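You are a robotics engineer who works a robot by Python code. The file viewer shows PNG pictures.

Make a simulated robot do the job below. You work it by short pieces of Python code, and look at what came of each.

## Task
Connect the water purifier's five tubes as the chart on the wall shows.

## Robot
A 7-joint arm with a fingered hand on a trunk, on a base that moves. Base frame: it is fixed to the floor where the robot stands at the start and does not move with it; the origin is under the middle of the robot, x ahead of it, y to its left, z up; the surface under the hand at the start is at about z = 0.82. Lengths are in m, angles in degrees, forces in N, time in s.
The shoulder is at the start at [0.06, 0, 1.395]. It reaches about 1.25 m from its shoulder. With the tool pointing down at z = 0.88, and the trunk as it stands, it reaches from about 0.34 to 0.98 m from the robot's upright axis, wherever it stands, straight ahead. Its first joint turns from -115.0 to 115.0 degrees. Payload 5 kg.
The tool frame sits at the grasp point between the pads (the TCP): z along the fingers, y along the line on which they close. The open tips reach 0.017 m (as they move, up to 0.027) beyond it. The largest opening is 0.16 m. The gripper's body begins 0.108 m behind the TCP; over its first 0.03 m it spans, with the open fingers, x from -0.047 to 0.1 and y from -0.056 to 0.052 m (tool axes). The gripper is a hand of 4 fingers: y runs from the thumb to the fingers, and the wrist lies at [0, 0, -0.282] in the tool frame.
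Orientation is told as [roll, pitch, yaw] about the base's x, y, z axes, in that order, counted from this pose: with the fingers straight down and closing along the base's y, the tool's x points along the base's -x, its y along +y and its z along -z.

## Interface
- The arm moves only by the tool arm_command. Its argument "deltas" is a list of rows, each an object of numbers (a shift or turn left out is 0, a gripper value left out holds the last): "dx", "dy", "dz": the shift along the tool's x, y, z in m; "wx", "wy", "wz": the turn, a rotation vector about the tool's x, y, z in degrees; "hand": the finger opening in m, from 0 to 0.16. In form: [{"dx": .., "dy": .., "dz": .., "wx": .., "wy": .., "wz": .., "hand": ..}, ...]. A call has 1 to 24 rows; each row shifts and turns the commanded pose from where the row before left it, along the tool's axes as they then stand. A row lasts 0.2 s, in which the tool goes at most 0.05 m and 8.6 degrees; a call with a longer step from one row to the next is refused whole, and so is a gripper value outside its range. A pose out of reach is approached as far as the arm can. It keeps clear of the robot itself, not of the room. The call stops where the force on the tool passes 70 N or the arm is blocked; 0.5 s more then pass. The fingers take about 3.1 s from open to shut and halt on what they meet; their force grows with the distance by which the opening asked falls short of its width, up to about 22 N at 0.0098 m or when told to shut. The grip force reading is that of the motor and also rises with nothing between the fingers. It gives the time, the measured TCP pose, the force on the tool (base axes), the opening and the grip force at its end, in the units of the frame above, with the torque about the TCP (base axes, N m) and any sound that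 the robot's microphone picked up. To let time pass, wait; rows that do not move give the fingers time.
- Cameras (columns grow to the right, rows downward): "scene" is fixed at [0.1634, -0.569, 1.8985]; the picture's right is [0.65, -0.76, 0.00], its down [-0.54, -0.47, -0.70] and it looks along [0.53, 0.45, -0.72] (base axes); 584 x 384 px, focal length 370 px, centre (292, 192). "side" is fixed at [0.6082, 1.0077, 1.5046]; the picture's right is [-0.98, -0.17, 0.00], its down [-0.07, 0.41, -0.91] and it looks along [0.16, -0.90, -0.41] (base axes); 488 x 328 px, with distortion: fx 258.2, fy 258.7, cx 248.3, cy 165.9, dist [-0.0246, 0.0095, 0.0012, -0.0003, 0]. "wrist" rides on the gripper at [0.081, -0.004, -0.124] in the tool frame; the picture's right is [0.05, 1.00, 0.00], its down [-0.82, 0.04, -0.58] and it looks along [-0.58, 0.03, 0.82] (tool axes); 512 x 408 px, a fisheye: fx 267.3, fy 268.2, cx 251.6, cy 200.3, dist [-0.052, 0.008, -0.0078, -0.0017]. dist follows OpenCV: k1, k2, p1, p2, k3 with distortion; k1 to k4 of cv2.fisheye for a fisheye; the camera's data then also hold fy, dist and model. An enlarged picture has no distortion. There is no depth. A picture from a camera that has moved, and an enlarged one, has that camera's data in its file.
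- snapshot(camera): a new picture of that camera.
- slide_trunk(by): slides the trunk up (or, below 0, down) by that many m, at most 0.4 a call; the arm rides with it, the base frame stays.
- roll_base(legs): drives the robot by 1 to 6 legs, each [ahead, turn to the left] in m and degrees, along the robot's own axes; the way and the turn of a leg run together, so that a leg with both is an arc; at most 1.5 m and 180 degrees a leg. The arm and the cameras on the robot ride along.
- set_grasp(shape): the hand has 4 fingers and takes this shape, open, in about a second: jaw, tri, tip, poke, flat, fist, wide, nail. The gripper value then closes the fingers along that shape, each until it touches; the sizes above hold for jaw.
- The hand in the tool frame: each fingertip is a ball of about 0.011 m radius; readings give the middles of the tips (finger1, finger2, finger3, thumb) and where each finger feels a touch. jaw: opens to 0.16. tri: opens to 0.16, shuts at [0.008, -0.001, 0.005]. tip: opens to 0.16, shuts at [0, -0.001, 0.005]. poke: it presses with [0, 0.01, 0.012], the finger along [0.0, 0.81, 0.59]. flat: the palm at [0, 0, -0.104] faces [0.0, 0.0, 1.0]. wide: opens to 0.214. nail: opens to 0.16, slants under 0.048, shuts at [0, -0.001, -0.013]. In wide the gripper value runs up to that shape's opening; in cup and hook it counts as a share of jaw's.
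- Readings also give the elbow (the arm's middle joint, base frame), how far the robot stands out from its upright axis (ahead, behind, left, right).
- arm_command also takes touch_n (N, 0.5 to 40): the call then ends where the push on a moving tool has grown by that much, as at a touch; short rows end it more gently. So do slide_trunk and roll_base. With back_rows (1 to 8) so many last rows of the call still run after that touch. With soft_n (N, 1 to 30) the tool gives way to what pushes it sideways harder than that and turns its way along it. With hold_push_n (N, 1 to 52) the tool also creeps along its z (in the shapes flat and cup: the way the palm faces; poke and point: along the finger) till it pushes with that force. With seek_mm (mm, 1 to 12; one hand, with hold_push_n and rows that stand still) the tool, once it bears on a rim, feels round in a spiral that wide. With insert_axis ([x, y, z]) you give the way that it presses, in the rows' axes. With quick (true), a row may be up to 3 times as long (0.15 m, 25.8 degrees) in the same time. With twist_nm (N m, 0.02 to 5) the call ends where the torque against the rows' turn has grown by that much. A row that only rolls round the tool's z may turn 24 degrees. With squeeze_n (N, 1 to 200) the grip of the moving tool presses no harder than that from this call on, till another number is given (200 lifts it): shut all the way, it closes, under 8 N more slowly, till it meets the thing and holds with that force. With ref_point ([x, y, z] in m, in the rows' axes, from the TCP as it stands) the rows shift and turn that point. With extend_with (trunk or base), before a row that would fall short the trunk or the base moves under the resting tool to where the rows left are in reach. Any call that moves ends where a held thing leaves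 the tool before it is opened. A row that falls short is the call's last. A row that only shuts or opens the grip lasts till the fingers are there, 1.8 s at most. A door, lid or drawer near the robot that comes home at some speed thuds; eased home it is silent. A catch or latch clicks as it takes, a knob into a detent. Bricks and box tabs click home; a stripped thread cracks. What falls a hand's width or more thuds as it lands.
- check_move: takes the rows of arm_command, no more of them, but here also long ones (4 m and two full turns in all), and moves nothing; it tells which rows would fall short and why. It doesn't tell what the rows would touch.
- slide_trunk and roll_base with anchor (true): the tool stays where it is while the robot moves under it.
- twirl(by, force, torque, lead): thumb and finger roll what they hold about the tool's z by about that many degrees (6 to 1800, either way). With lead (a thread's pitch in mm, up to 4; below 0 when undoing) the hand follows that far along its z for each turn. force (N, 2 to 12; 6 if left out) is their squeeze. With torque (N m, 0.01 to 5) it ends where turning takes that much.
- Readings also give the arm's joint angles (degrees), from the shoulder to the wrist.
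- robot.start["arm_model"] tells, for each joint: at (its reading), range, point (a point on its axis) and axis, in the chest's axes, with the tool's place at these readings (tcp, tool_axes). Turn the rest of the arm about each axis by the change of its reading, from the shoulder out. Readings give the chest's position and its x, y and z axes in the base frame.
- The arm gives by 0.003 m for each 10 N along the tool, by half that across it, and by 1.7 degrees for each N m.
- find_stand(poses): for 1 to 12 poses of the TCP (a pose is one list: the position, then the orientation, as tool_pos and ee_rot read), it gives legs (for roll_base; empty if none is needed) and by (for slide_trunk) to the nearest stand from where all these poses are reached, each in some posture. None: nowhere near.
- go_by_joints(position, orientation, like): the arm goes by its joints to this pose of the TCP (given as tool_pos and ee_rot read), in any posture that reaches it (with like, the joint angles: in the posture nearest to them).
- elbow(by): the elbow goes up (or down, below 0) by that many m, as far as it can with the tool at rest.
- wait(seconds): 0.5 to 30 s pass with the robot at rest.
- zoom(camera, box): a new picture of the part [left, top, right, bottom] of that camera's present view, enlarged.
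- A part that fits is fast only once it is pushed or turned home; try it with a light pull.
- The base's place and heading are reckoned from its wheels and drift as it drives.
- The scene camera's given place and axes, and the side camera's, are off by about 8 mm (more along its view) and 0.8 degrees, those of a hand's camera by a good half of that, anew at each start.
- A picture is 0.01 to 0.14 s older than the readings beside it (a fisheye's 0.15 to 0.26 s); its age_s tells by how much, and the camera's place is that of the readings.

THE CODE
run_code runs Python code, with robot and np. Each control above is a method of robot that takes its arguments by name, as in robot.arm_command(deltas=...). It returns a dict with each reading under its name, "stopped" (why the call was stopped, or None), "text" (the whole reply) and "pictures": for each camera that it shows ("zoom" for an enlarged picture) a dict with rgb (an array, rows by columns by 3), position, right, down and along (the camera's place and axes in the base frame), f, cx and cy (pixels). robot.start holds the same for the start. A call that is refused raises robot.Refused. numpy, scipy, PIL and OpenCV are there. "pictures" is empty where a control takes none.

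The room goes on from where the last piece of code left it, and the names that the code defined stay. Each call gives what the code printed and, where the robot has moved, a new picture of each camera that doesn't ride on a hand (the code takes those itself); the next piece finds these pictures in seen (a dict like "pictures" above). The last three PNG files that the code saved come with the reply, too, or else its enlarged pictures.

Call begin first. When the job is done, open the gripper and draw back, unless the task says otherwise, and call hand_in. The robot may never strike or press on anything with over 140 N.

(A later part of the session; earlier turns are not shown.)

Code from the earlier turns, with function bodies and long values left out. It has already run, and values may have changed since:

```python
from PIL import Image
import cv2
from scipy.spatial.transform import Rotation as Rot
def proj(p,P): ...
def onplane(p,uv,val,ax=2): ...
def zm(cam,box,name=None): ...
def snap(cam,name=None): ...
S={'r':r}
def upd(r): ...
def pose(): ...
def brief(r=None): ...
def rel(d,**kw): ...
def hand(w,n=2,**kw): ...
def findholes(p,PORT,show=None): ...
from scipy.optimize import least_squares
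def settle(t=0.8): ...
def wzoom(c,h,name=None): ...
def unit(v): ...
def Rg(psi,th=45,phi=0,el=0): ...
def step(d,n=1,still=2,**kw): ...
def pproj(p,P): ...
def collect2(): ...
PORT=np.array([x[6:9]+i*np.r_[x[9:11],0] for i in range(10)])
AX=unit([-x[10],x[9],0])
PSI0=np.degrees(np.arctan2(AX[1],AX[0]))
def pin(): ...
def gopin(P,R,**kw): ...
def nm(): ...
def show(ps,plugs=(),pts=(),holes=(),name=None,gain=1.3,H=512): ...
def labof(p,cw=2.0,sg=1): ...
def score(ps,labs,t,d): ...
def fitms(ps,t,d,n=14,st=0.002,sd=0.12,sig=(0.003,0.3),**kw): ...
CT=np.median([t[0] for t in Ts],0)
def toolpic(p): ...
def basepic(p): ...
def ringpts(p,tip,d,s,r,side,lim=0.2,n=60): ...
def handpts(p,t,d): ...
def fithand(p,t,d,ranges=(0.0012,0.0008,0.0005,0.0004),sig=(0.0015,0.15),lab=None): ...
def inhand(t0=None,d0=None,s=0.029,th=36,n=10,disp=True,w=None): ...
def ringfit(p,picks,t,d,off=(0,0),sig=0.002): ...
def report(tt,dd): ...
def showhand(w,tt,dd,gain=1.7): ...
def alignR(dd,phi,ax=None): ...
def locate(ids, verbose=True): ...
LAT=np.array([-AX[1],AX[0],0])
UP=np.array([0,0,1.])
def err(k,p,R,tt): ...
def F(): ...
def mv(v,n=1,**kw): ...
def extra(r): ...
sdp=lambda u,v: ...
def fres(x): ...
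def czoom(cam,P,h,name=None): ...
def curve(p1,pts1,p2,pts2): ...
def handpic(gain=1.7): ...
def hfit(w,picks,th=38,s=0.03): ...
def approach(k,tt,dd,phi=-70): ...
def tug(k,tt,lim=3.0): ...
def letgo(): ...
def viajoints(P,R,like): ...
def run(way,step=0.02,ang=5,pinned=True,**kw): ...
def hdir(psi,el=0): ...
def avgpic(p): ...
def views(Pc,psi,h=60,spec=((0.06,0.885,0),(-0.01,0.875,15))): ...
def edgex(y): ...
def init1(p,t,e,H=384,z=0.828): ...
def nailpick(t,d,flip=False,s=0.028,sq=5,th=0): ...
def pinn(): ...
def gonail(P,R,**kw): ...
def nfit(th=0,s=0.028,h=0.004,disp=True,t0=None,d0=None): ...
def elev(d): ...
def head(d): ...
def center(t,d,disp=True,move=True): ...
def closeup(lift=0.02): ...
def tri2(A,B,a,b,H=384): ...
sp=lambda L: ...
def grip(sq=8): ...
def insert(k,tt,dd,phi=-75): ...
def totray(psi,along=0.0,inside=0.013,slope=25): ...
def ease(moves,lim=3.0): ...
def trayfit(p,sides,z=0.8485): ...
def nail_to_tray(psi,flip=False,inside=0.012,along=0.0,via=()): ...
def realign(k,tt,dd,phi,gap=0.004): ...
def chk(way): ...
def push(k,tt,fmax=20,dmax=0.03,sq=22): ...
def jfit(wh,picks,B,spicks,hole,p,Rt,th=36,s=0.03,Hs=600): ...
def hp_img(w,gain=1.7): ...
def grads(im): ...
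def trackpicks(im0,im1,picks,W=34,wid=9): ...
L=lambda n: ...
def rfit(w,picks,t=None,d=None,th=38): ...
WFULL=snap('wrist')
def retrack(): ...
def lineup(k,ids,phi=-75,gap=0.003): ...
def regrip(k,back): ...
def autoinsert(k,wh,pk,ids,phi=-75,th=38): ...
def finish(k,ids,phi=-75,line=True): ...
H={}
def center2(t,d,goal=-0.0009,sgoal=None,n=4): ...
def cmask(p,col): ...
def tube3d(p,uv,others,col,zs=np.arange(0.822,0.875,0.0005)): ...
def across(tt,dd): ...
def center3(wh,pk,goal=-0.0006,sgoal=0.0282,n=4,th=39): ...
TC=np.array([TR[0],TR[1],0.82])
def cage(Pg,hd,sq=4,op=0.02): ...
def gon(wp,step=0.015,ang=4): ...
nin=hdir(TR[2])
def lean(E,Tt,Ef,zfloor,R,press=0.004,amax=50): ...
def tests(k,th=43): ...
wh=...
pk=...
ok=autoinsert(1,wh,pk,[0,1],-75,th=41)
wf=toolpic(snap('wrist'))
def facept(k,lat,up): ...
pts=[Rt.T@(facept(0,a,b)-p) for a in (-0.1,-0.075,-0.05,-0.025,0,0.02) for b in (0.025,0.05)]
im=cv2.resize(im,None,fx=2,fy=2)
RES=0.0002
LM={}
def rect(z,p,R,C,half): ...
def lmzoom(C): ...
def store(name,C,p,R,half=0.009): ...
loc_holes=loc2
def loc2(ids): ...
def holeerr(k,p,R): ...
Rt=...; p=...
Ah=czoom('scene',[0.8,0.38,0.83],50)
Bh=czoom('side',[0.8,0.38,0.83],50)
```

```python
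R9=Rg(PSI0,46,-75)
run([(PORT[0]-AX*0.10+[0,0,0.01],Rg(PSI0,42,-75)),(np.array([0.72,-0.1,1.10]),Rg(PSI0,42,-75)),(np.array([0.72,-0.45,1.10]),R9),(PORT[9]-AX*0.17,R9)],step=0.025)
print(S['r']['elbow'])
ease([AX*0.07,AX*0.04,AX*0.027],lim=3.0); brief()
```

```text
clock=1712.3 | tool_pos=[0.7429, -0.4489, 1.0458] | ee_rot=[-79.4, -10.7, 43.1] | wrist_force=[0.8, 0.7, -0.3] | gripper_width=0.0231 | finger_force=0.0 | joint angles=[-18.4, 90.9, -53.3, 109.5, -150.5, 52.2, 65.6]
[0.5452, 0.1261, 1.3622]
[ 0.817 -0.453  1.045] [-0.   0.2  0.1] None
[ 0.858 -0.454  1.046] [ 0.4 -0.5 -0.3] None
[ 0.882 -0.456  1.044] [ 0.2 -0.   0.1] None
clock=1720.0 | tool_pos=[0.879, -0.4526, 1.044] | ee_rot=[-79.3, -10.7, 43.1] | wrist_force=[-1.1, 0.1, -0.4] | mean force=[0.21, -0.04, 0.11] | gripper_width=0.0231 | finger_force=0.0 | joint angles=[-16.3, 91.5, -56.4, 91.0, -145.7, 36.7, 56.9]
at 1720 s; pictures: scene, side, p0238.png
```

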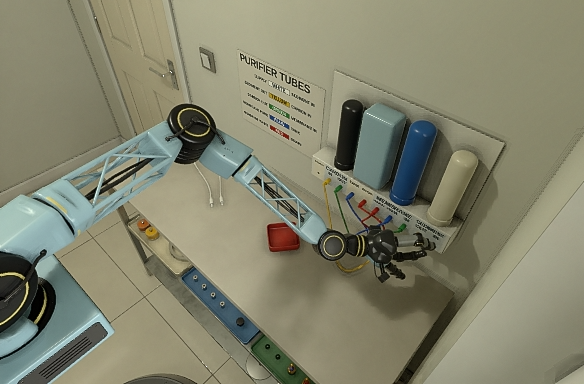

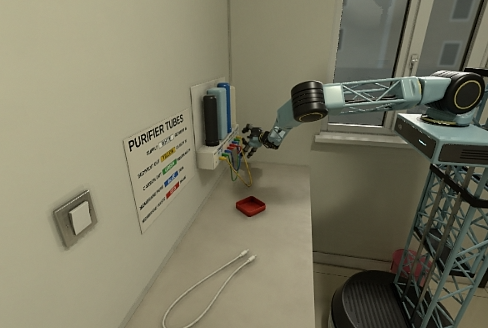

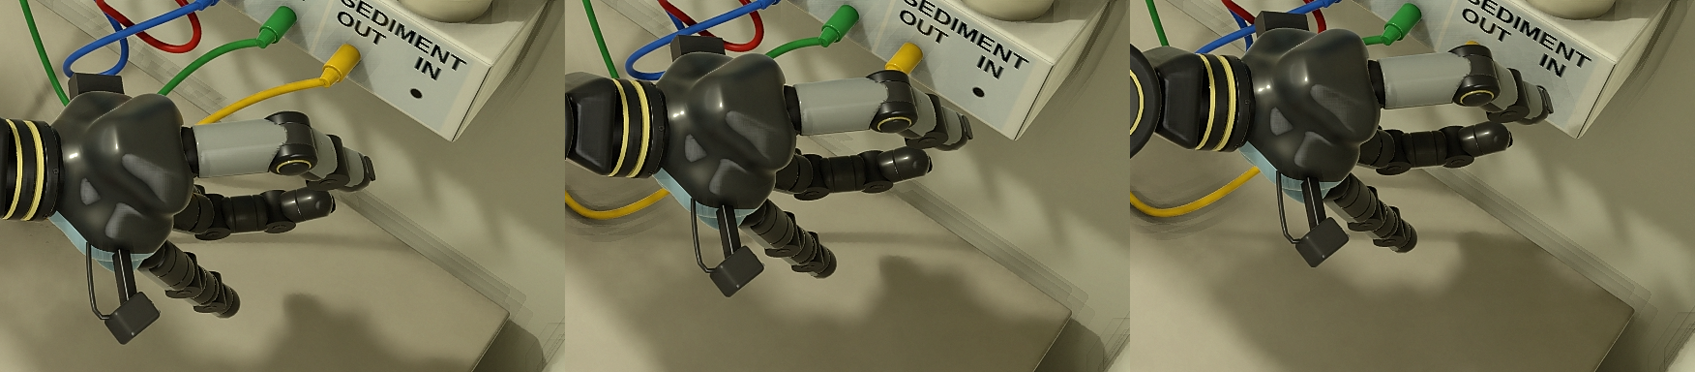

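```python
p,Rt,n=loc2([9]); wf=toolpic(snap('wrist'))
pts=[Rt.T@(facept(9,a,b)-p) for a in (-0.025,0,0.025,0.05,0.075) for b in (-0.02,0.025,0.05)]
im=np.clip(np.asarray(wf['rgb'])*1.4,0,255).astype(np.uint8); im=cv2.resize(im,None,fx=2,fy=2)
for q in pts: u=proj(wf,q); cv2.circle(im,(int(u[0]*2),int(u[1]*2)),3,(255,0,255),-1)
Image.fromarray(im).save(nm())
```

```text
holes [9] corr mm [ 0.2  1.8 -0. ]
at 1720 s; pictures: p0239.png
```

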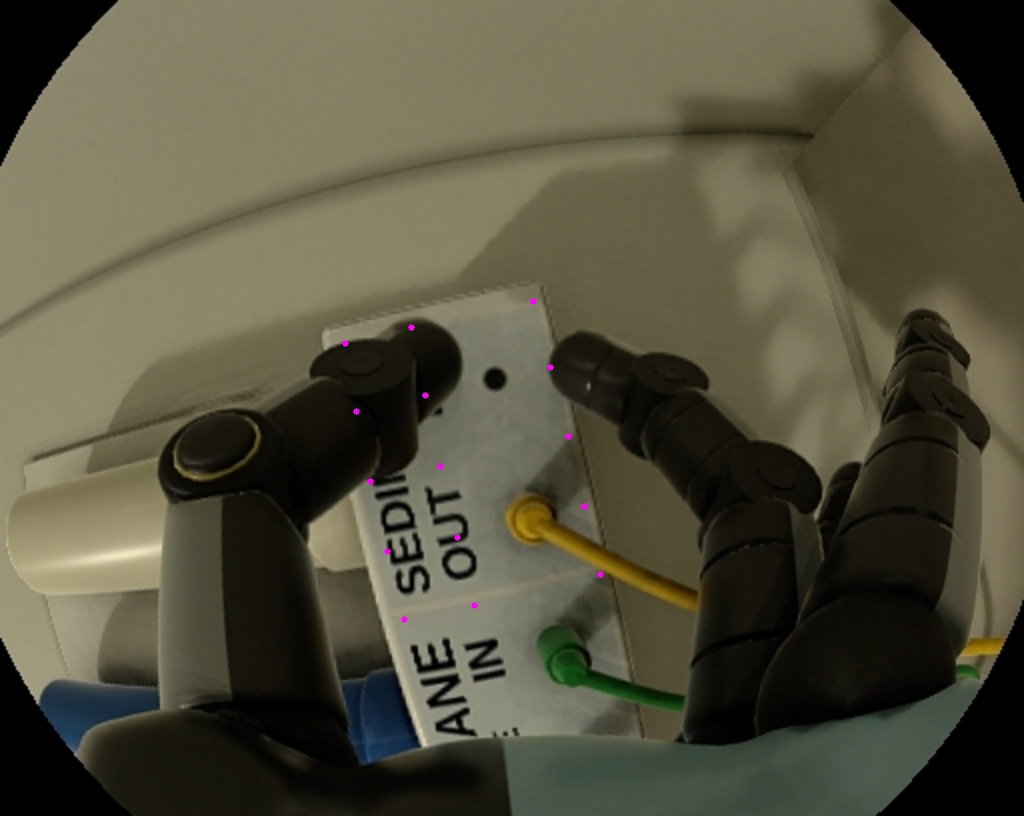

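```python
store('ut',facept(9,0.042,0.027),p,Rt); store('cornerR',facept(9,-0.027,-0.019),p,Rt,0.007); store('in7',facept(9,0.095,0.025),p,Rt)
Image.fromarray(np.hstack([cv2.resize(np.clip(128+LM[n][2]*150,0,255).astype(np.uint8),(200,200)) for n in ('ut','cornerR','in7')])).save(nm())
for th,ph,el,off in [(43,-75,-3,[-0.002,0.001,0.001]),(48,-78,3,[0.001,-0.001,-0.002])]:
    gopin(PORT[9]-AX*0.033+off,Rg(PSI0,th,ph,el),step=0.005,ang=3,quiet=True); settle(0.6)
    for ids in (['ut','cornerR'],['ut','in7']):
        p,Rt,n=loc2(ids); print('hole miss mm',holeerr(9,p,Rt))
step(-AX*0.06,n=8,touch_n=3); print(F())
run([(PORT[9]-AX*0.18+[0,0,0.03],R9),(np.array([0.68,-0.2,1.12]),Rg(-20,25,-45)),(np.array([0.66,0.1,1.08]),Rg(-60,0,0))],step=0.03)
t0,r1=tri2(Ah,Bh,(399,365),(1262,151),H=500); e0,r2=tri2(Ah,Bh,(393,316),(1213,187),H=500); print(t0,e0,r1,r2,head(t0-e0))
t1,r1=tri2(Ah,Bh,(348,373),(1300,179),H=500); e1,r2=tri2(Ah,Bh,(342,326),(1253,214),H=500); print(t1,e1,r1,r2,head(t1-e1))
run([(np.r_[(e0+(e0-t0)*0.8)[:2],0.92],Rg(-130,0,0))],step=0.025); settle(0.6)
w=avgpic(wzoom(np.r_[((e0+e1)/2+(e0-t0)*0.8)[:2],0.823],110)); show([w],[(t0,unit(t0-e0)),(t1,unit(t1-e1))],H=600,gain=1.0); print(S['r']['elbow'])
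```

```text
marks [0.98, 0.97] 2 corr mm [-1.1  0.8  0.4]
hole miss mm [-0.0227  0.0439]
marks [0.98, 0.99] 2 corr mm [-1.   0.9  0.5]
hole miss mm [ 0.0648 -0.0854]
marks [0.98, 0.94] 2 corr mm [-0.5  0.1 -0.3]
hole miss mm [ 0.0727 -0.0277]
marks [0.98, 0.98] 2 corr mm [-0.3  0.1 -0.2]
hole miss mm [ 0.1513 -0.1504]
[-0.0417  0.0588 -0.42  ]
clock=1733.6 | tool_pos=[0.6618, 0.101, 1.0863] | ee_rot=[-0.2, -0.1, -60.3] | wrist_force=[-0.6, 0.4, -0.6] | gripper_width=0.0231 | finger_force=0.1 | joint angles=[-54.0, 61.3, -61.1, 111.7, -110.9, -55.1, 106.8]
[0.7269 0.2718 0.8296] [0.7572 0.3147 0.8304] [0.0021, 0.0021] [0.0007, 0.0007] -125.17923714309703
[0.6949 0.2952 0.8292] [0.7234 0.3363 0.8308] [0.0019, 0.0019] [0.0014, 0.0014] -124.69991856795741
NOT RUN 3 would fall short: row 3 (row 3: joint 7 at its end (1 is at the shoulder); short by 0.099 m and 21.0 degrees; another posture of the arm reaches the last pose; with extend_with the robot looks for a place from which the rows are in reach)
fingertips at the last pose, as now bent (base frame): [[0.896, 0.292, 0.939], [0.798, 0.335, 0.918], [0.858, 0.246, 0.939], [0.762, 0.365, 0.92]]
[0.3526, 0.3381, 1.6181]
at 1734 s; pictures: scene, side, p0240.png, p0241.png
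```

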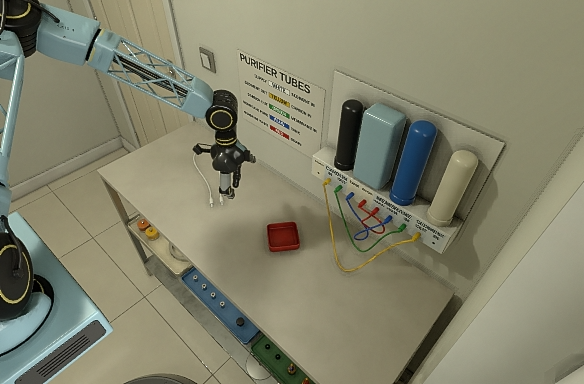

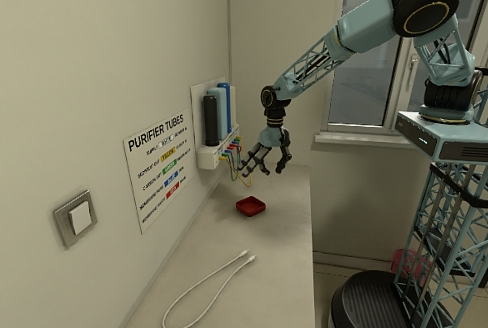

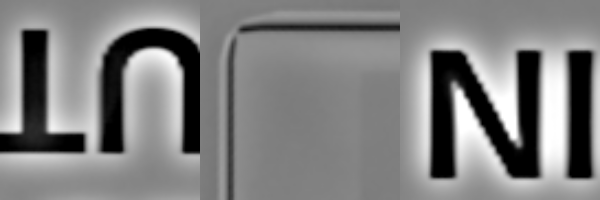

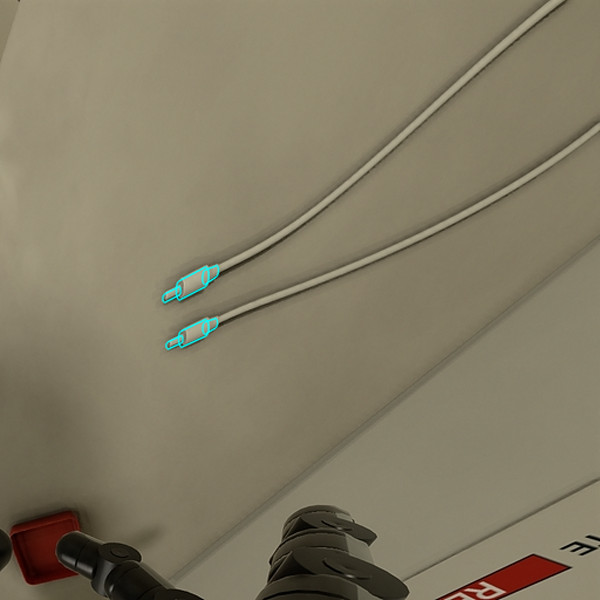

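```python
run([(np.array([0.58,0.14,1.10]),Rg(-60,0,0))],step=0.025)
viajoints(np.array([0.60,0.18,1.08]),Rg(-90,0,0),[-18,40,0,112,10,28,10])
Pc=np.r_[(e0+(e0-t0)*1.2)[:2],0.823]
run([(np.r_[Pc[:2],0.91],Rg(-130,0,0))],step=0.025); settle(0.6)
w=avgpic(wzoom(Pc+[-0.02,0,0],110)); show([w],[(t0,unit(t0-e0)),(t1,unit(t1-e1))],[Pc],H=600,gain=1.0); print(S['r']['elbow'])
```

```text
clock=1735.5 | tool_pos=[0.5806, 0.1408, 1.1037] | ee_rot=[0.2, -0.4, -59.7] | wrist_force=[0.3, 0.0, 0.6] | gripper_width=0.0231 | finger_force=0.1 | joint angles=[-64.1, 56.0, -62.9, 122.6, -109.8, -51.3, 106.5]
clock=1740.6 | tool_pos=[0.6005, 0.1793, 1.0802] | ee_rot=[0.2, 0.0, -89.9] | wrist_force=[-0.6, -0.4, 0.2] | gripper_width=0.0231 | finger_force=0.0 | joint angles=[-21.5, 38.0, -3.7, 118.1, 5.2, 24.0, 13.7]
clock=1743.7 | tool_pos=[0.7923, 0.3642, 0.9134] | ee_rot=[-0.3, -0.4, -129.9] | wrist_force=[-0.4, 0.3, -0.3] | gripper_width=0.0231 | finger_force=0.1 | joint angles=[-33.9, 72.2, -13.6, 67.9, 19.7, 42.5, 54.7]
[0.471, 0.2614, 1.5132]
at 1744 s; pictures: scene, side, p0242.png
```

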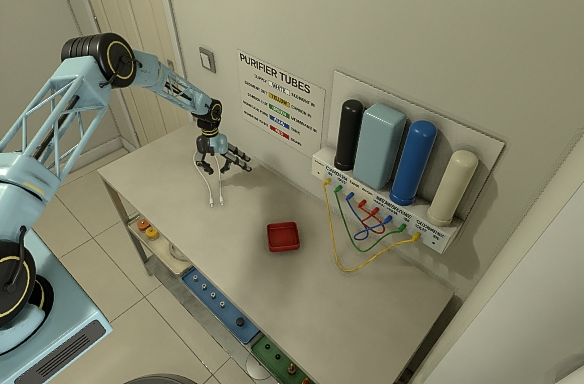

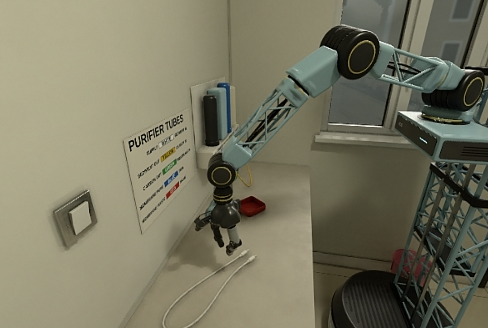

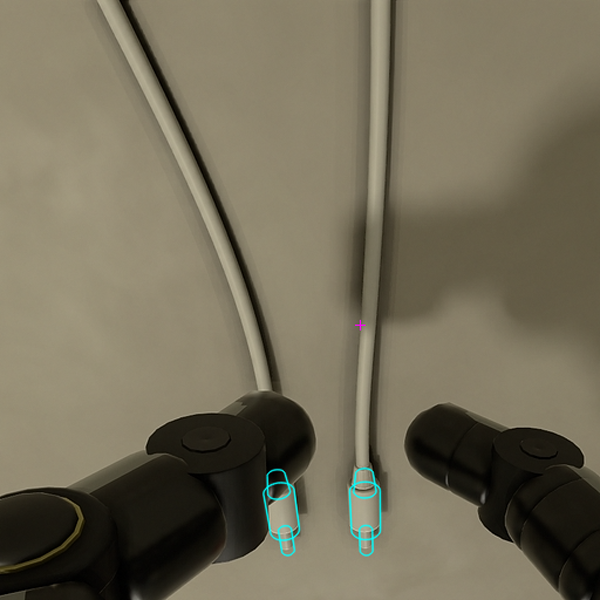

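```python
k6=w['rgb'].shape[0]/600
TP=[onplane(w,np.array(u)*k6,0.8232) for u in [(363,465),(365,390),(369,320),(373,255)]]; print(np.round(TP,4),[round(np.linalg.norm(P-TP[0]),3) for P in TP])
Pg=TP[2]; hd=head(TP[1]-TP[3]); print(hd)
cage(Pg,hd)
step([0,0,0.006],n=2); rel([0,0,0.07],step=0.01,quiet=True); settle(0.8); brief()
show([czoom('side',pinn()+[-0.03,-0.03,-0.03],35),czoom('scene',pinn()+[-0.03,-0.03,-0.03],28)],H=450,gain=1.0)
```

```text
[[0.7546 0.3117 0.8232]
 [0.7782 0.3421 0.8232]
 [0.7974 0.3656 0.8232]
 [0.813  0.3844 0.8232]] [np.float64(0.0), np.float64(0.038), np.float64(0.069), np.float64(0.093)]
-129.43993971976153
clock=1745.1 | tool_pos=[0.7994, 0.3649, 0.9009] | ee_rot=[0.2, -0.1, -129.8] | wrist_force=[0.5, -0.7, -0.1] | gripper_width=0.0231 | finger_force=0.1 | joint angles=[-33.8, 73.9, -13.8, 66.0, 19.5, 42.4, 55.0]
clock=1751.0 | tool_pos=[0.8004, 0.3656, 0.8446] | ee_rot=[0.1, -0.1, -129.4] | wrist_force=[0.2, -0.3, -1.0] | gripper_width=0.0201 | finger_force=0.1 | joint angles=[-33.1, 79.3, -13.1, 61.8, 19.6, 40.8, 55.0]
clock=1754.7 | stopped=stopped in row 8: the force on the tool changed by as much as was asked; the commanded pose now lies on the row's line, as far along as the tool got | tool_pos=[0.7976, 0.3655, 0.8192] | ee_rot=[0.0, -0.1, -129.4] | wrist_force=[-0.2, -0.1, 1.2] | gripper_width=0.02 | finger_force=0.0 | joint angles=[-32.9, 81.8, -12.8, 60.0, 19.8, 40.1, 55.1]
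clock=1757.5 | tool_pos=[0.7995, 0.3638, 0.8205] | ee_rot=[1.0, 0.0, -129.6] | wrist_force=[1.8, -1.6, 4.6] | mean force=[1.46, -1.06, 4.03] | gripper_width=0.0003 | finger_force=3.9 | joint angles=[-33.3, 81.5, -13.3, 60.6, 19.6, 39.4, 55.5]
    touch [[0.0302, 0.1125, 0.0026], None, [-0.0291, 0.1126, 0.0029], None]
clock=1761.7 | tool_pos=[0.7975, 0.3648, 0.8933] | ee_rot=[-0.1, 0.0, -129.4] | wrist_force=[-0.5, 0.2, -0.1] | mean force=[-0.13, -0.01, -0.37] | gripper_width=0.0003 | finger_force=4.0 | joint angles=[-33.4, 74.1, -13.1, 66.2, 19.1, 41.7, 54.6]
at 1762 s; pictures: scene, side, p0243.png, p0244.png
```

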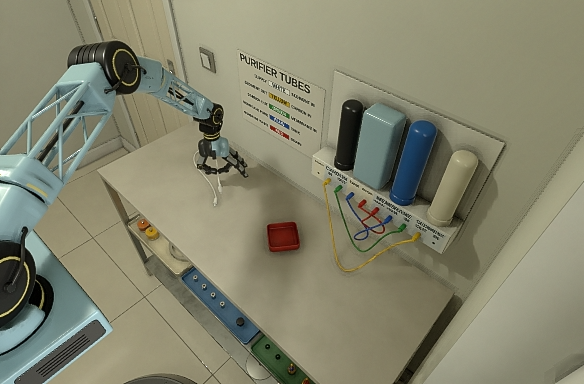

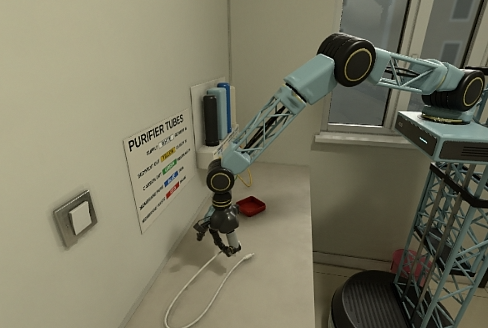

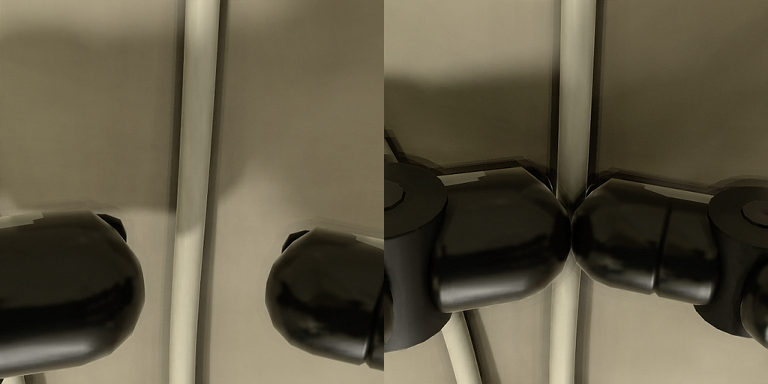

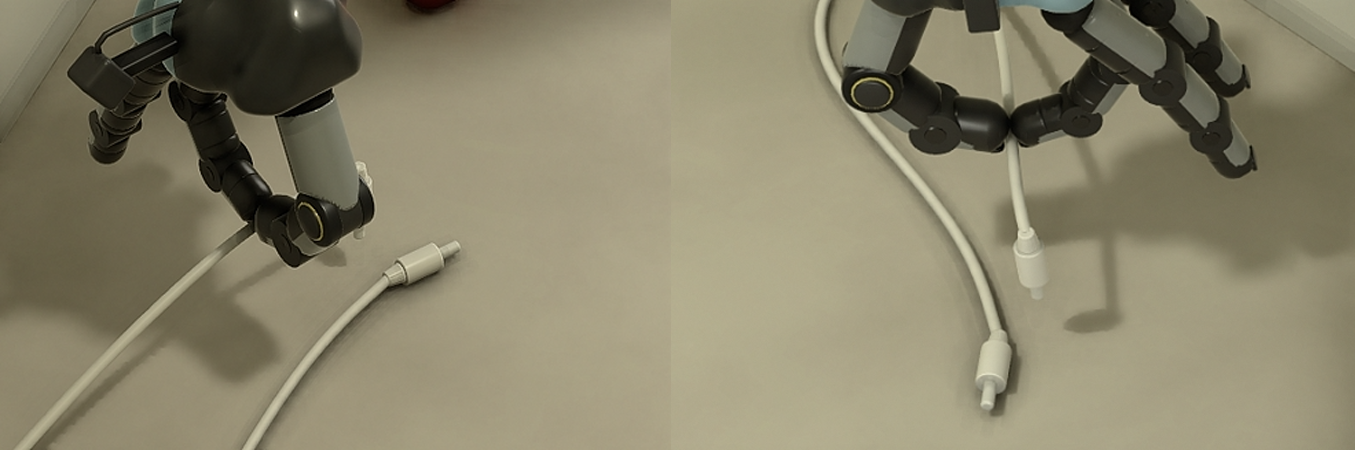

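```python
Ef=TC+nin*(0.0535-0.023); Tt=Ef+hdir(-115)*0.034; R2=Rg(-103,0,4,4); Pgr=Tt+hdir(77)*0.066; print(Ef,Tt,Pgr)
gon([([0.795,0.25,0.925],Rg(-112,0,4,4)),(np.r_[(Pgr+[0.0,-0.012,0])[:2],0.93],R2),(np.r_[Pgr[:2],0.93],R2)],step=0.015); settle(1.5)
Bq=czoom('side',Tt+[0,0.02,0.06],20); Aq=czoom('scene',Tt+[0,0,0.06],22); wq=avgpic(wzoom(Tt+[0,0,0.07],60))
show([Bq,Aq,wq],pts=[np.r_[Tt[:2],0.823]],H=400,gain=1.0); show([czoom('side',[0.78,0.25,0.85],75)],H=450,gain=1.0)
```

```text
[0.7857 0.0114 0.82  ] [ 0.7714 -0.0194  0.82  ] [0.7862 0.0449 0.82  ]
clock=1769.7 | tool_pos=[0.7875, 0.0436, 0.9169] | ee_rot=[3.6, -4.2, -103.1] | wrist_force=[0.4, 0.7, 0.2] | gripper_width=0.0003 | finger_force=4.2 | joint angles=[-11.0, 63.3, -8.2, 89.1, 5.1, 26.0, 15.8]
at 1773 s; pictures: scene, side, p0245.png, p0246.png
```

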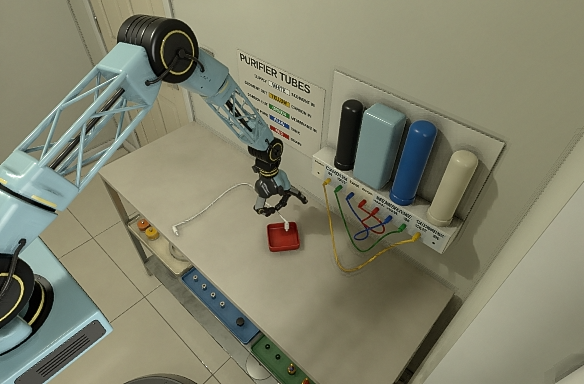

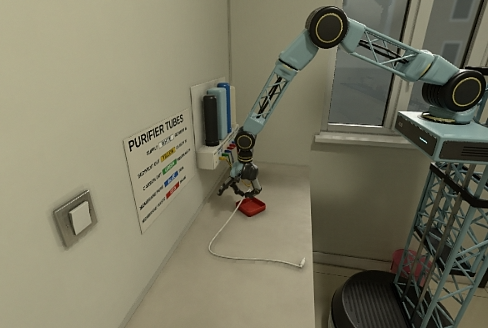

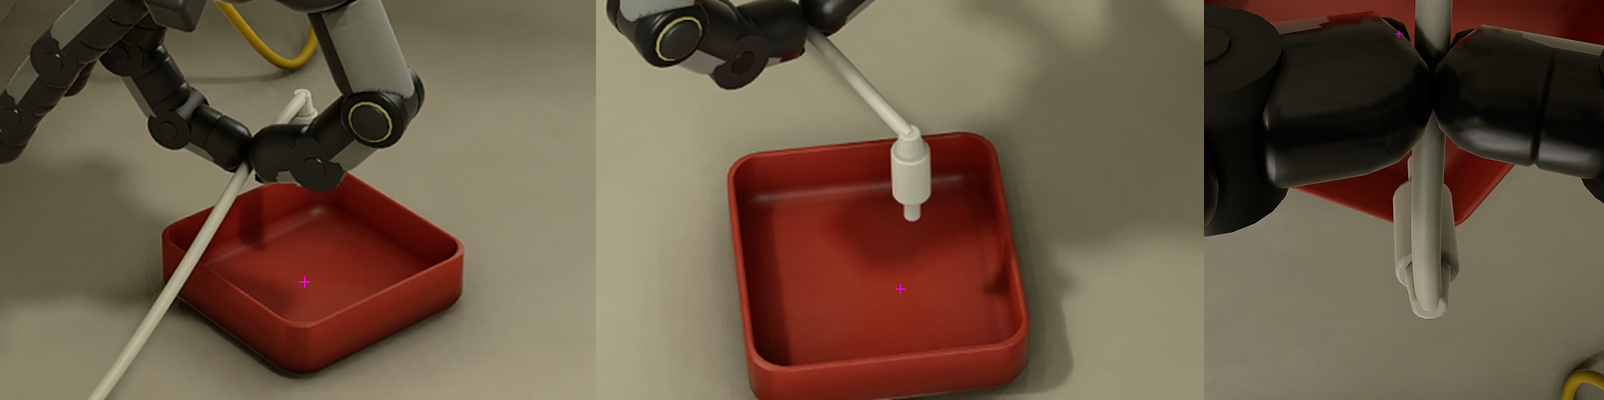

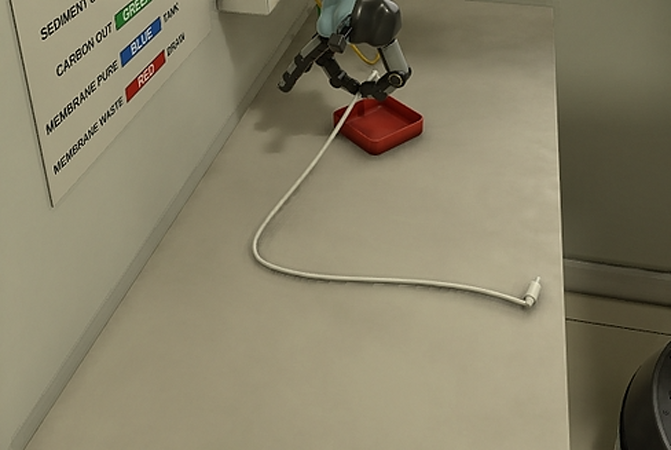

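```python
E,r1=tri2(Bq,Aq,(303,96),(908,133),H=400); print(E,r1,E-pinn())
lean(E,Tt,Ef,0.8235,R2,amax=47)
print(pinn()); B00=czoom('side',Tt+[0,0.02,0.04],20); A00=czoom('scene',Tt+[0,0,0.04],22)
show([B00,A00],pts=[np.r_[Ef[:2],0.858],np.r_[Tt[:2],0.823]],H=400,gain=1.0)
```

```text
[ 0.7729 -0.0224  0.9219] [0.0005, 0.0005] [-0.0152 -0.0649 -0.0105]
clock=1781.0 | tool_pos=[0.8017, 0.0734, 0.8489] | ee_rot=[4.2, -4.0, -102.7] | wrist_force=[0.0, -0.3, -0.1] | mean force=[-0.04, -0.59, 0.14] | gripper_width=0.0003 | finger_force=4.1 | joint angles=[-13.2, 71.3, -8.2, 82.2, 5.7, 24.6, 18.0]
[0.8    0.0747 0.8618]
at 1781 s; pictures: scene, side, p0247.png
```

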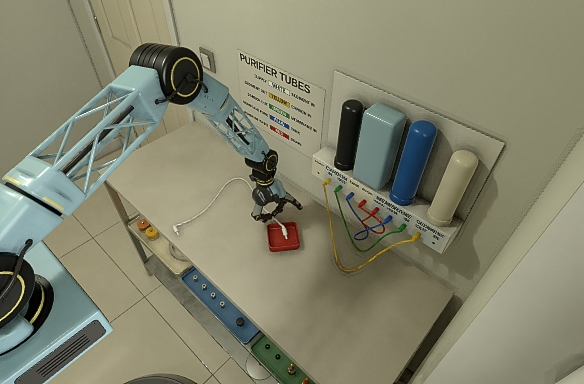

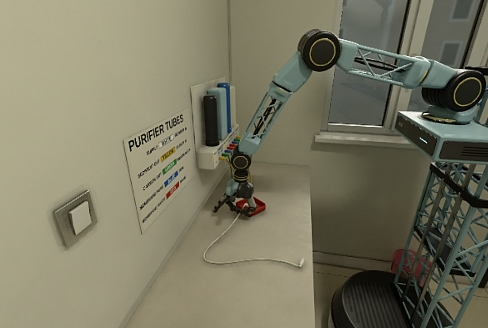

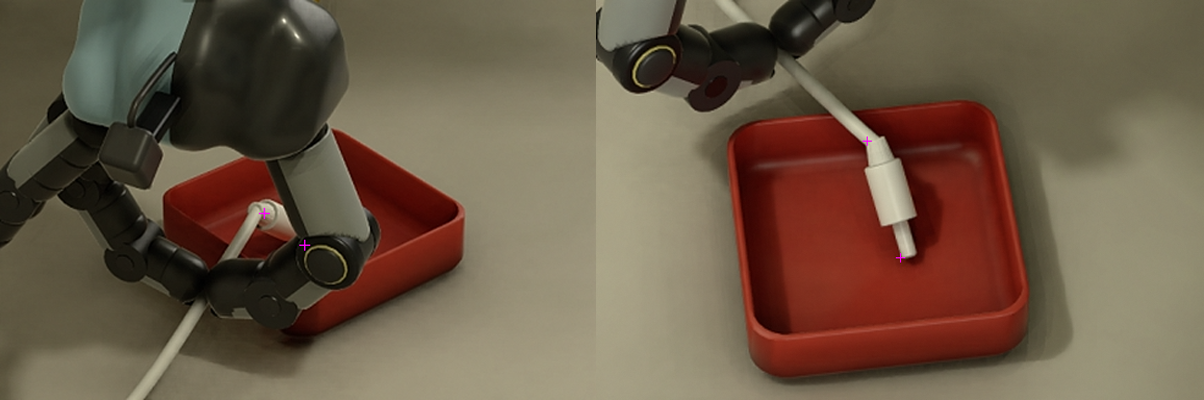

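```python
rel([0,0,0.854-pinn()[2]],step=0.004,quiet=True,touch_n=2.5); settle(0.5)
hand(0.008,1); hand(0.02,1); settle(0.7); rel([-0.005,-0.005,0.055],step=0.01,quiet=True)
upd(robot.set_grasp(shape='tip')); hand(0.05,1); settle(0.5)
Pc=np.array([0.779,-0.004,0.84])
A=czoom('scene',Pc,16)
V=views(Pc,-115,60,spec=((0.06,0.895,0),)); w=V[0]
show([w,A],H=450,gain=1.0)
```

```text
clock=1793.4 | tool_pos=[0.7548, -0.0589, 0.8972] | ee_rot=[-0.1, 0.2, -115.2] | wrist_force=[-0.7, -0.4, -0.1] | gripper_width=0.0504 | finger_force=0.0 | joint angles=[1.9, 63.7, -4.1, 91.8, 9.1, 24.9, 13.2]
at 1794 s; pictures: scene, side, p0248.png
```

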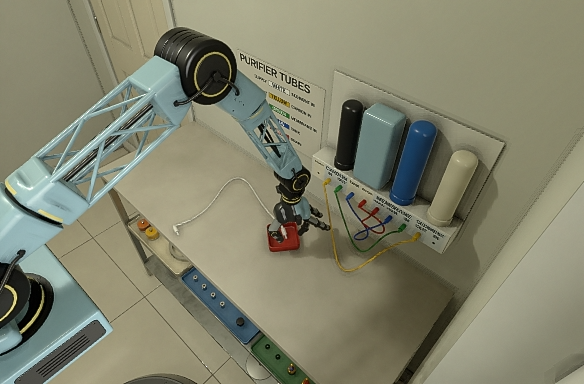

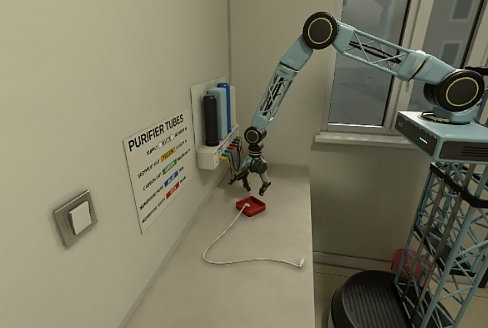

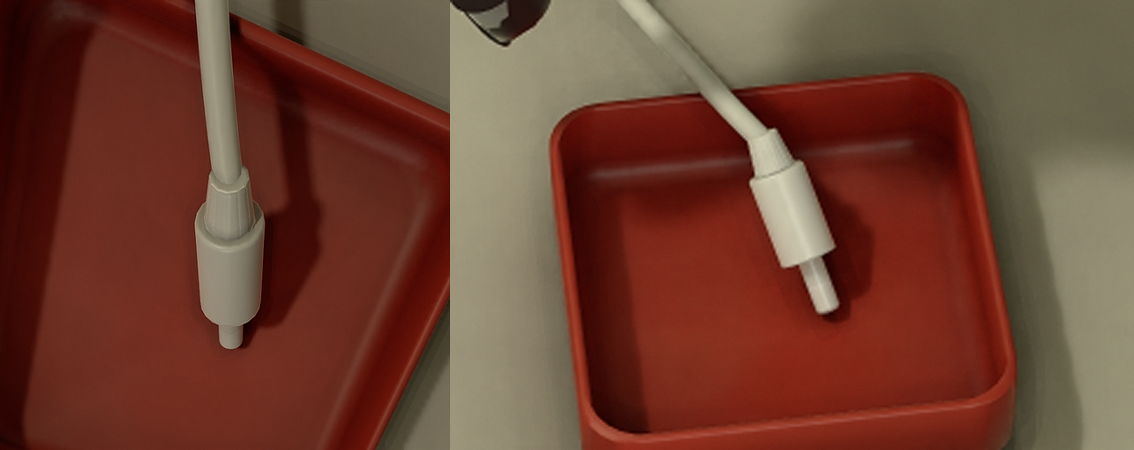

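```python
B=czoom('side',Pc,14)
t0,r1=tri2(w,A,(231,340),(827,309),H=450); e0,r2=tri2(w,A,(228,178),(763,135),H=450); print(t0,r1,e0,r2,np.linalg.norm(t0-e0))
d0=unit(t0-e0); t,d=fitms([w,A],t0,d0,n=6,st=0.001,sd=0.04); show([w,A,B],[(t,d)],H=384,gain=1.0)
G=t-d*0.028; R=Rg(head(d),45,0,elev(d)); print(G)
run([(np.r_[G[:2],0.895],R)],step=0.02); hand(0.025,2)
gopin(G+[0,0,0.02],R,step=0.008,quiet=True); gopin(G,R,step=0.004,touch_n=2.5,quiet=True); settle(0.6); brief()
wh=handpic(1.3)
way=[(pin()+[-0.01,-0.01,0.055],Rg(-105,45,0,-32)),(np.array([0.69,-0.20,1.0]),Rg(-60,45,-20,-15)),(np.array([0.72,-0.44,1.05]),Rg(-10,45,-70,0)),(PORT[9]-AX*0.046,Rg(PSI0,44,-75))]
chk(way+tests(9,44)); print(S['r']['elbow'])
```

```text
[ 0.774  -0.0215  0.8248] [0.0007, 0.0007] [0.7862 0.0124 0.8568] [0.0001, 0.0001] 0.048139249087579994
scores [np.float64(0.91), np.float64(0.91), np.float64(0.91), np.float64(0.9), np.float64(0.9)] tip [ 0.7737 -0.0217  0.8244] d [-0.2644 -0.7126 -0.6498] heading -110.4 elev -40.5
[ 0.7811 -0.0018  0.8426]
clock=1795.5 | tool_pos=[0.7821, -0.0025, 0.9018] | ee_rot=[-0.2, -4.3, -110.4] | wrist_force=[-1.0, 0.2, 1.0] | gripper_width=0.0504 | finger_force=0.0 | joint angles=[-7.0, 65.6, -8.2, 86.3, 7.0, 30.4, 17.7]
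clock=1801.3 | tool_pos=[0.7829, -0.002, 0.8468] | ee_rot=[-0.2, -4.3, -110.4] | wrist_force=[-0.3, 1.7, 1.1] | mean force=[-0.57, 0.18, 0.16] | gripper_width=0.0261 | finger_force=0.0 | joint angles=[-6.6, 71.2, -7.8, 82.5, 7.3, 28.7, 17.9]
    touch [None, [-0.0023, 0.0487, -0.003], None, None]
12 every row is in reach
fingertips at the last pose, as now bent (base frame): [[0.891, -0.435, 0.918], [0.912, -0.452, 1.023], [0.929, -0.391, 0.935], [0.903, -0.463, 1.069]]
[0.5446, 0.0507, 1.519]
at 1801 s; pictures: scene, side, p0249.png, p0250.png
```

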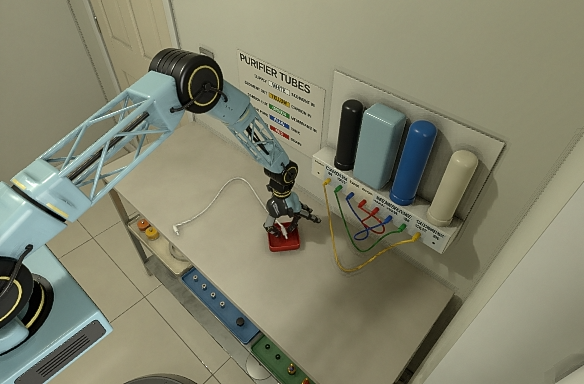

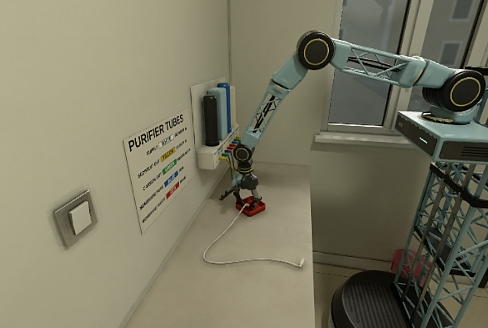

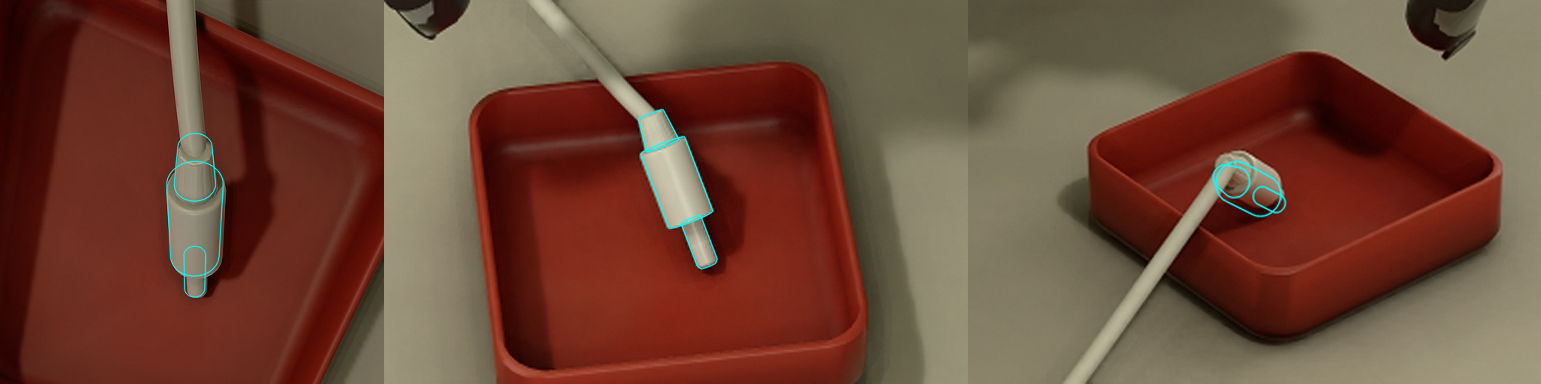

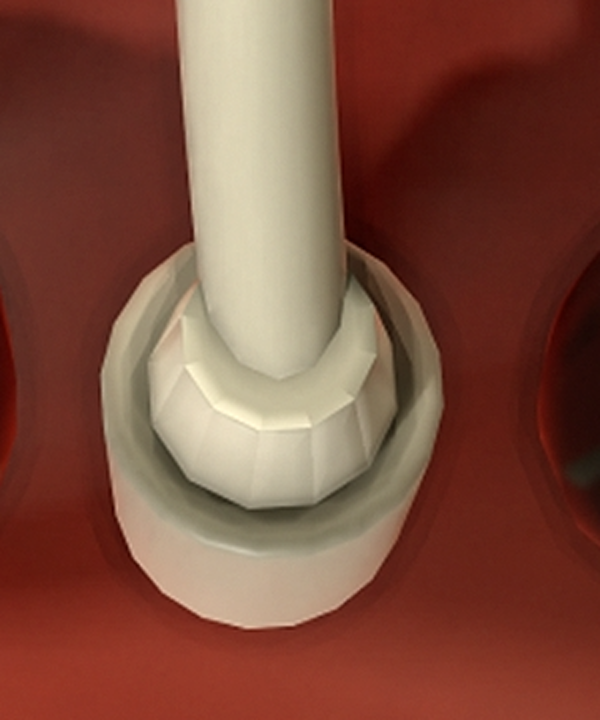

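```python
pk={'front':[(113,500),(130,552),(165,595),(210,620),(255,629),(295,625),(335,608),(372,577)],'rear':[(190,243),(140,282),(110,335),(102,385),(110,445),(150,510),(205,547),(270,558),(335,545),(392,510),(430,455),(443,400),(432,335),(395,275),(348,241)],'boot':[(200,283),(182,318),(187,367),(217,410),(262,431),(312,429),(355,400),(377,352),(372,305),(352,275)]}
tt,dd=rfit(wh,pk,th=47); s_,o,y_,nn=across(tt,dd); print(s_,o,y_)
step(pose()[1]@(nn*(o+0.0007)+np.array([0,y_-0.0005,0])+dd*(s_-0.0285)),n=2,still=1); settle(0.6); brief()
wh=handpic(1.3); p0,Rn=pose()
show([czoom('scene',pin(),14)],pts=[pin()],H=384,gain=1.0)
```

```text
rms px 1.86641337273614
tip [-0.0198 -0.0009  0.0219] theta 46.0 yaw 0.7 s 0.0259 off [-0.0018 -0.0002 -0.0017]
0.025888965800357187 -0.0024849167943586594 -0.00021651866658491462
clock=1802.8 | tool_pos=[0.7829, -0.0021, 0.8504] | ee_rot=[-0.2, -4.3, -110.4] | wrist_force=[-0.1, -0.6, -0.6] | mean force=[-0.11, 0.14, 0.2] | gripper_width=0.0262 | finger_force=0.0 | joint angles=[-6.7, 70.8, -7.8, 82.7, 7.3, 28.8, 18.0]
at 1803 s; pictures: scene, side, p0251.png, p0252.png
```

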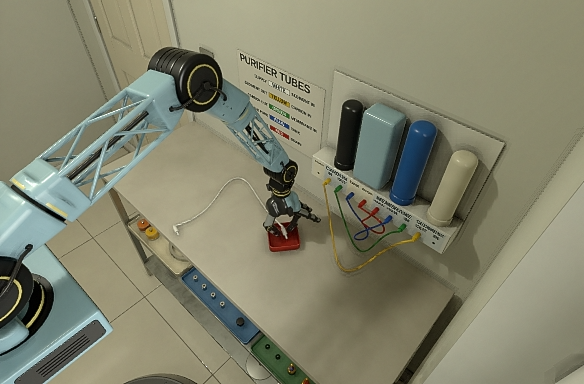

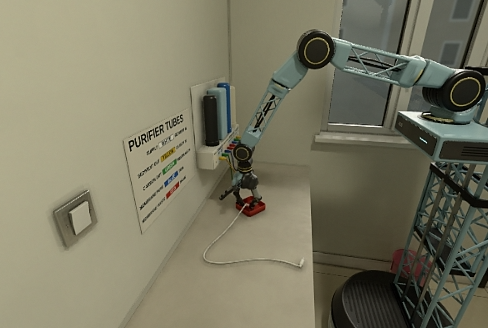

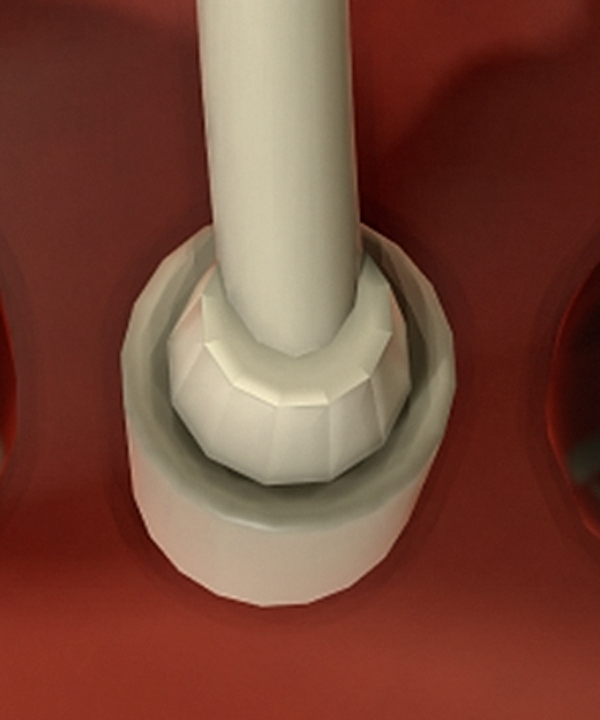

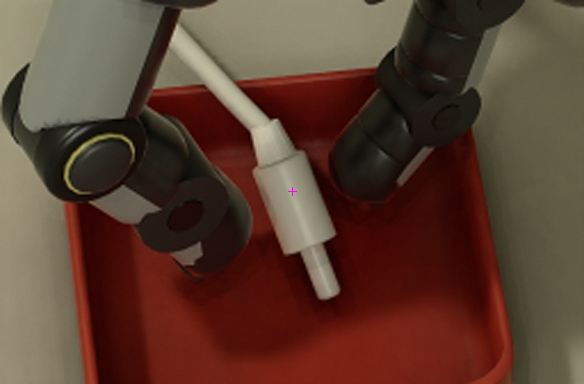

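```python
pk={'front':[(132,478),(147,530),(182,572),(225,597),(268,605),(308,602),(350,585),(385,555)],'rear':[(210,225),(162,260),(131,312),(121,362),(128,422),(168,485),(222,522),(287,533),(350,520),(407,485),(443,432),(456,378),(447,312),(410,255),(363,222)],'boot':[(218,263),(202,296),(206,343),(235,386),(279,407),(328,405),(370,376),(392,330),(388,283),(368,255)]}
center3(wh,pk,goal=-0.0005,sgoal=0.028,th=46)
s_,o,y_,nn=across(H['tt'],H['dd'])
way[0]=(pin()+[-0.01,-0.01,0.055],way[0][1])
if abs(o+0.0005)<0.0006 and 0.0265<s_<0.030 and grip(8):
    if run(way[:3],step=0.024,ang=7):
        A1=czoom('scene',[0.72,-0.2,0.9],90)
        gopin(PORT[9]-AX*0.10,way[3][1],step=0.024,quiet=True); f=S['r']['wrist_force']; print(f)
        if np.linalg.norm(f)<4 and S['r']['gripper_width']>0.008:
            gopin(*way[3],step=0.015,quiet=True)
        settle(0.5); brief()
        wh=handpic(1.5); show([A1,czoom('scene',[0.85,-0.38,1.0],50)],H=450,gain=1.1)
```

```text
rms px 1.8831042855797608
tip [-0.0201 -0.      0.0245] theta 46.2 yaw 0.9 s 0.0280 off [-0.0007  0.0006 -0.0007]
s 0.0280 across -0.99 y 0.56
{'front': ([0, 0], 0.96), 'rear': ([-1, -1], 0.96), 'boot': ([0, -1], 0.9)} t 1803.7
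rms px 1.8921227290585154
tip [-0.0202 -0.      0.0246] theta 46.1 yaw 0.9 s 0.0281 off [-0.0007  0.0005 -0.0007]
s 0.0280 across -0.98 y 0.54
{'front': ([8, -8], 0.96), 'rear': ([9, -11], 0.94), 'boot': ([10, -11], 0.94)} t 1804.8
rms px 1.876011072491576
tip [-0.0198  0.0004  0.0247] theta 46.1 yaw 0.9 s 0.0279 off [-0.0004  0.0009 -0.0004]
s 0.0280 across -0.53 y 0.95
grip 1807.2 0.0093 7.9 [None, [-0.0006, 0.0073, 0.0063], None, [0.0016, -0.0083, 0.0047]]
clock=1815.3 | tool_pos=[0.7173, -0.4345, 1.052] | ee_rot=[-75.7, -13.8, 33.5] | wrist_force=[0.2, 0.2, 0.4] | gripper_width=0.0094 | finger_force=8.6 | joint angles=[-32.9, 106.2, -67.6, 112.6, 19.3, -31.7, -78.8]
    touch [None, [-0.0001, 0.0073, 0.0056], None, [0.0002, -0.0076, 0.0056]]
[0.7, -0.7, 1.2]
clock=1818.8 | tool_pos=[0.8683, -0.4532, 1.042] | ee_rot=[-79.2, -10.4, 41.6] | wrist_force=[-0.3, 0.2, -0.5] | mean force=[-0.15, 0.21, -0.17] | gripper_width=0.0094 | finger_force=7.9 | joint angles=[-24.1, 108.5, -73.6, 91.2, 26.6, -25.6, -92.3]
    touch [None, [-0.0002, 0.0069, 0.0062], None, [0.0005, -0.0079, 0.0054]]
at 1819 s; pictures: scene, side, p0253.png, p0254.png
```

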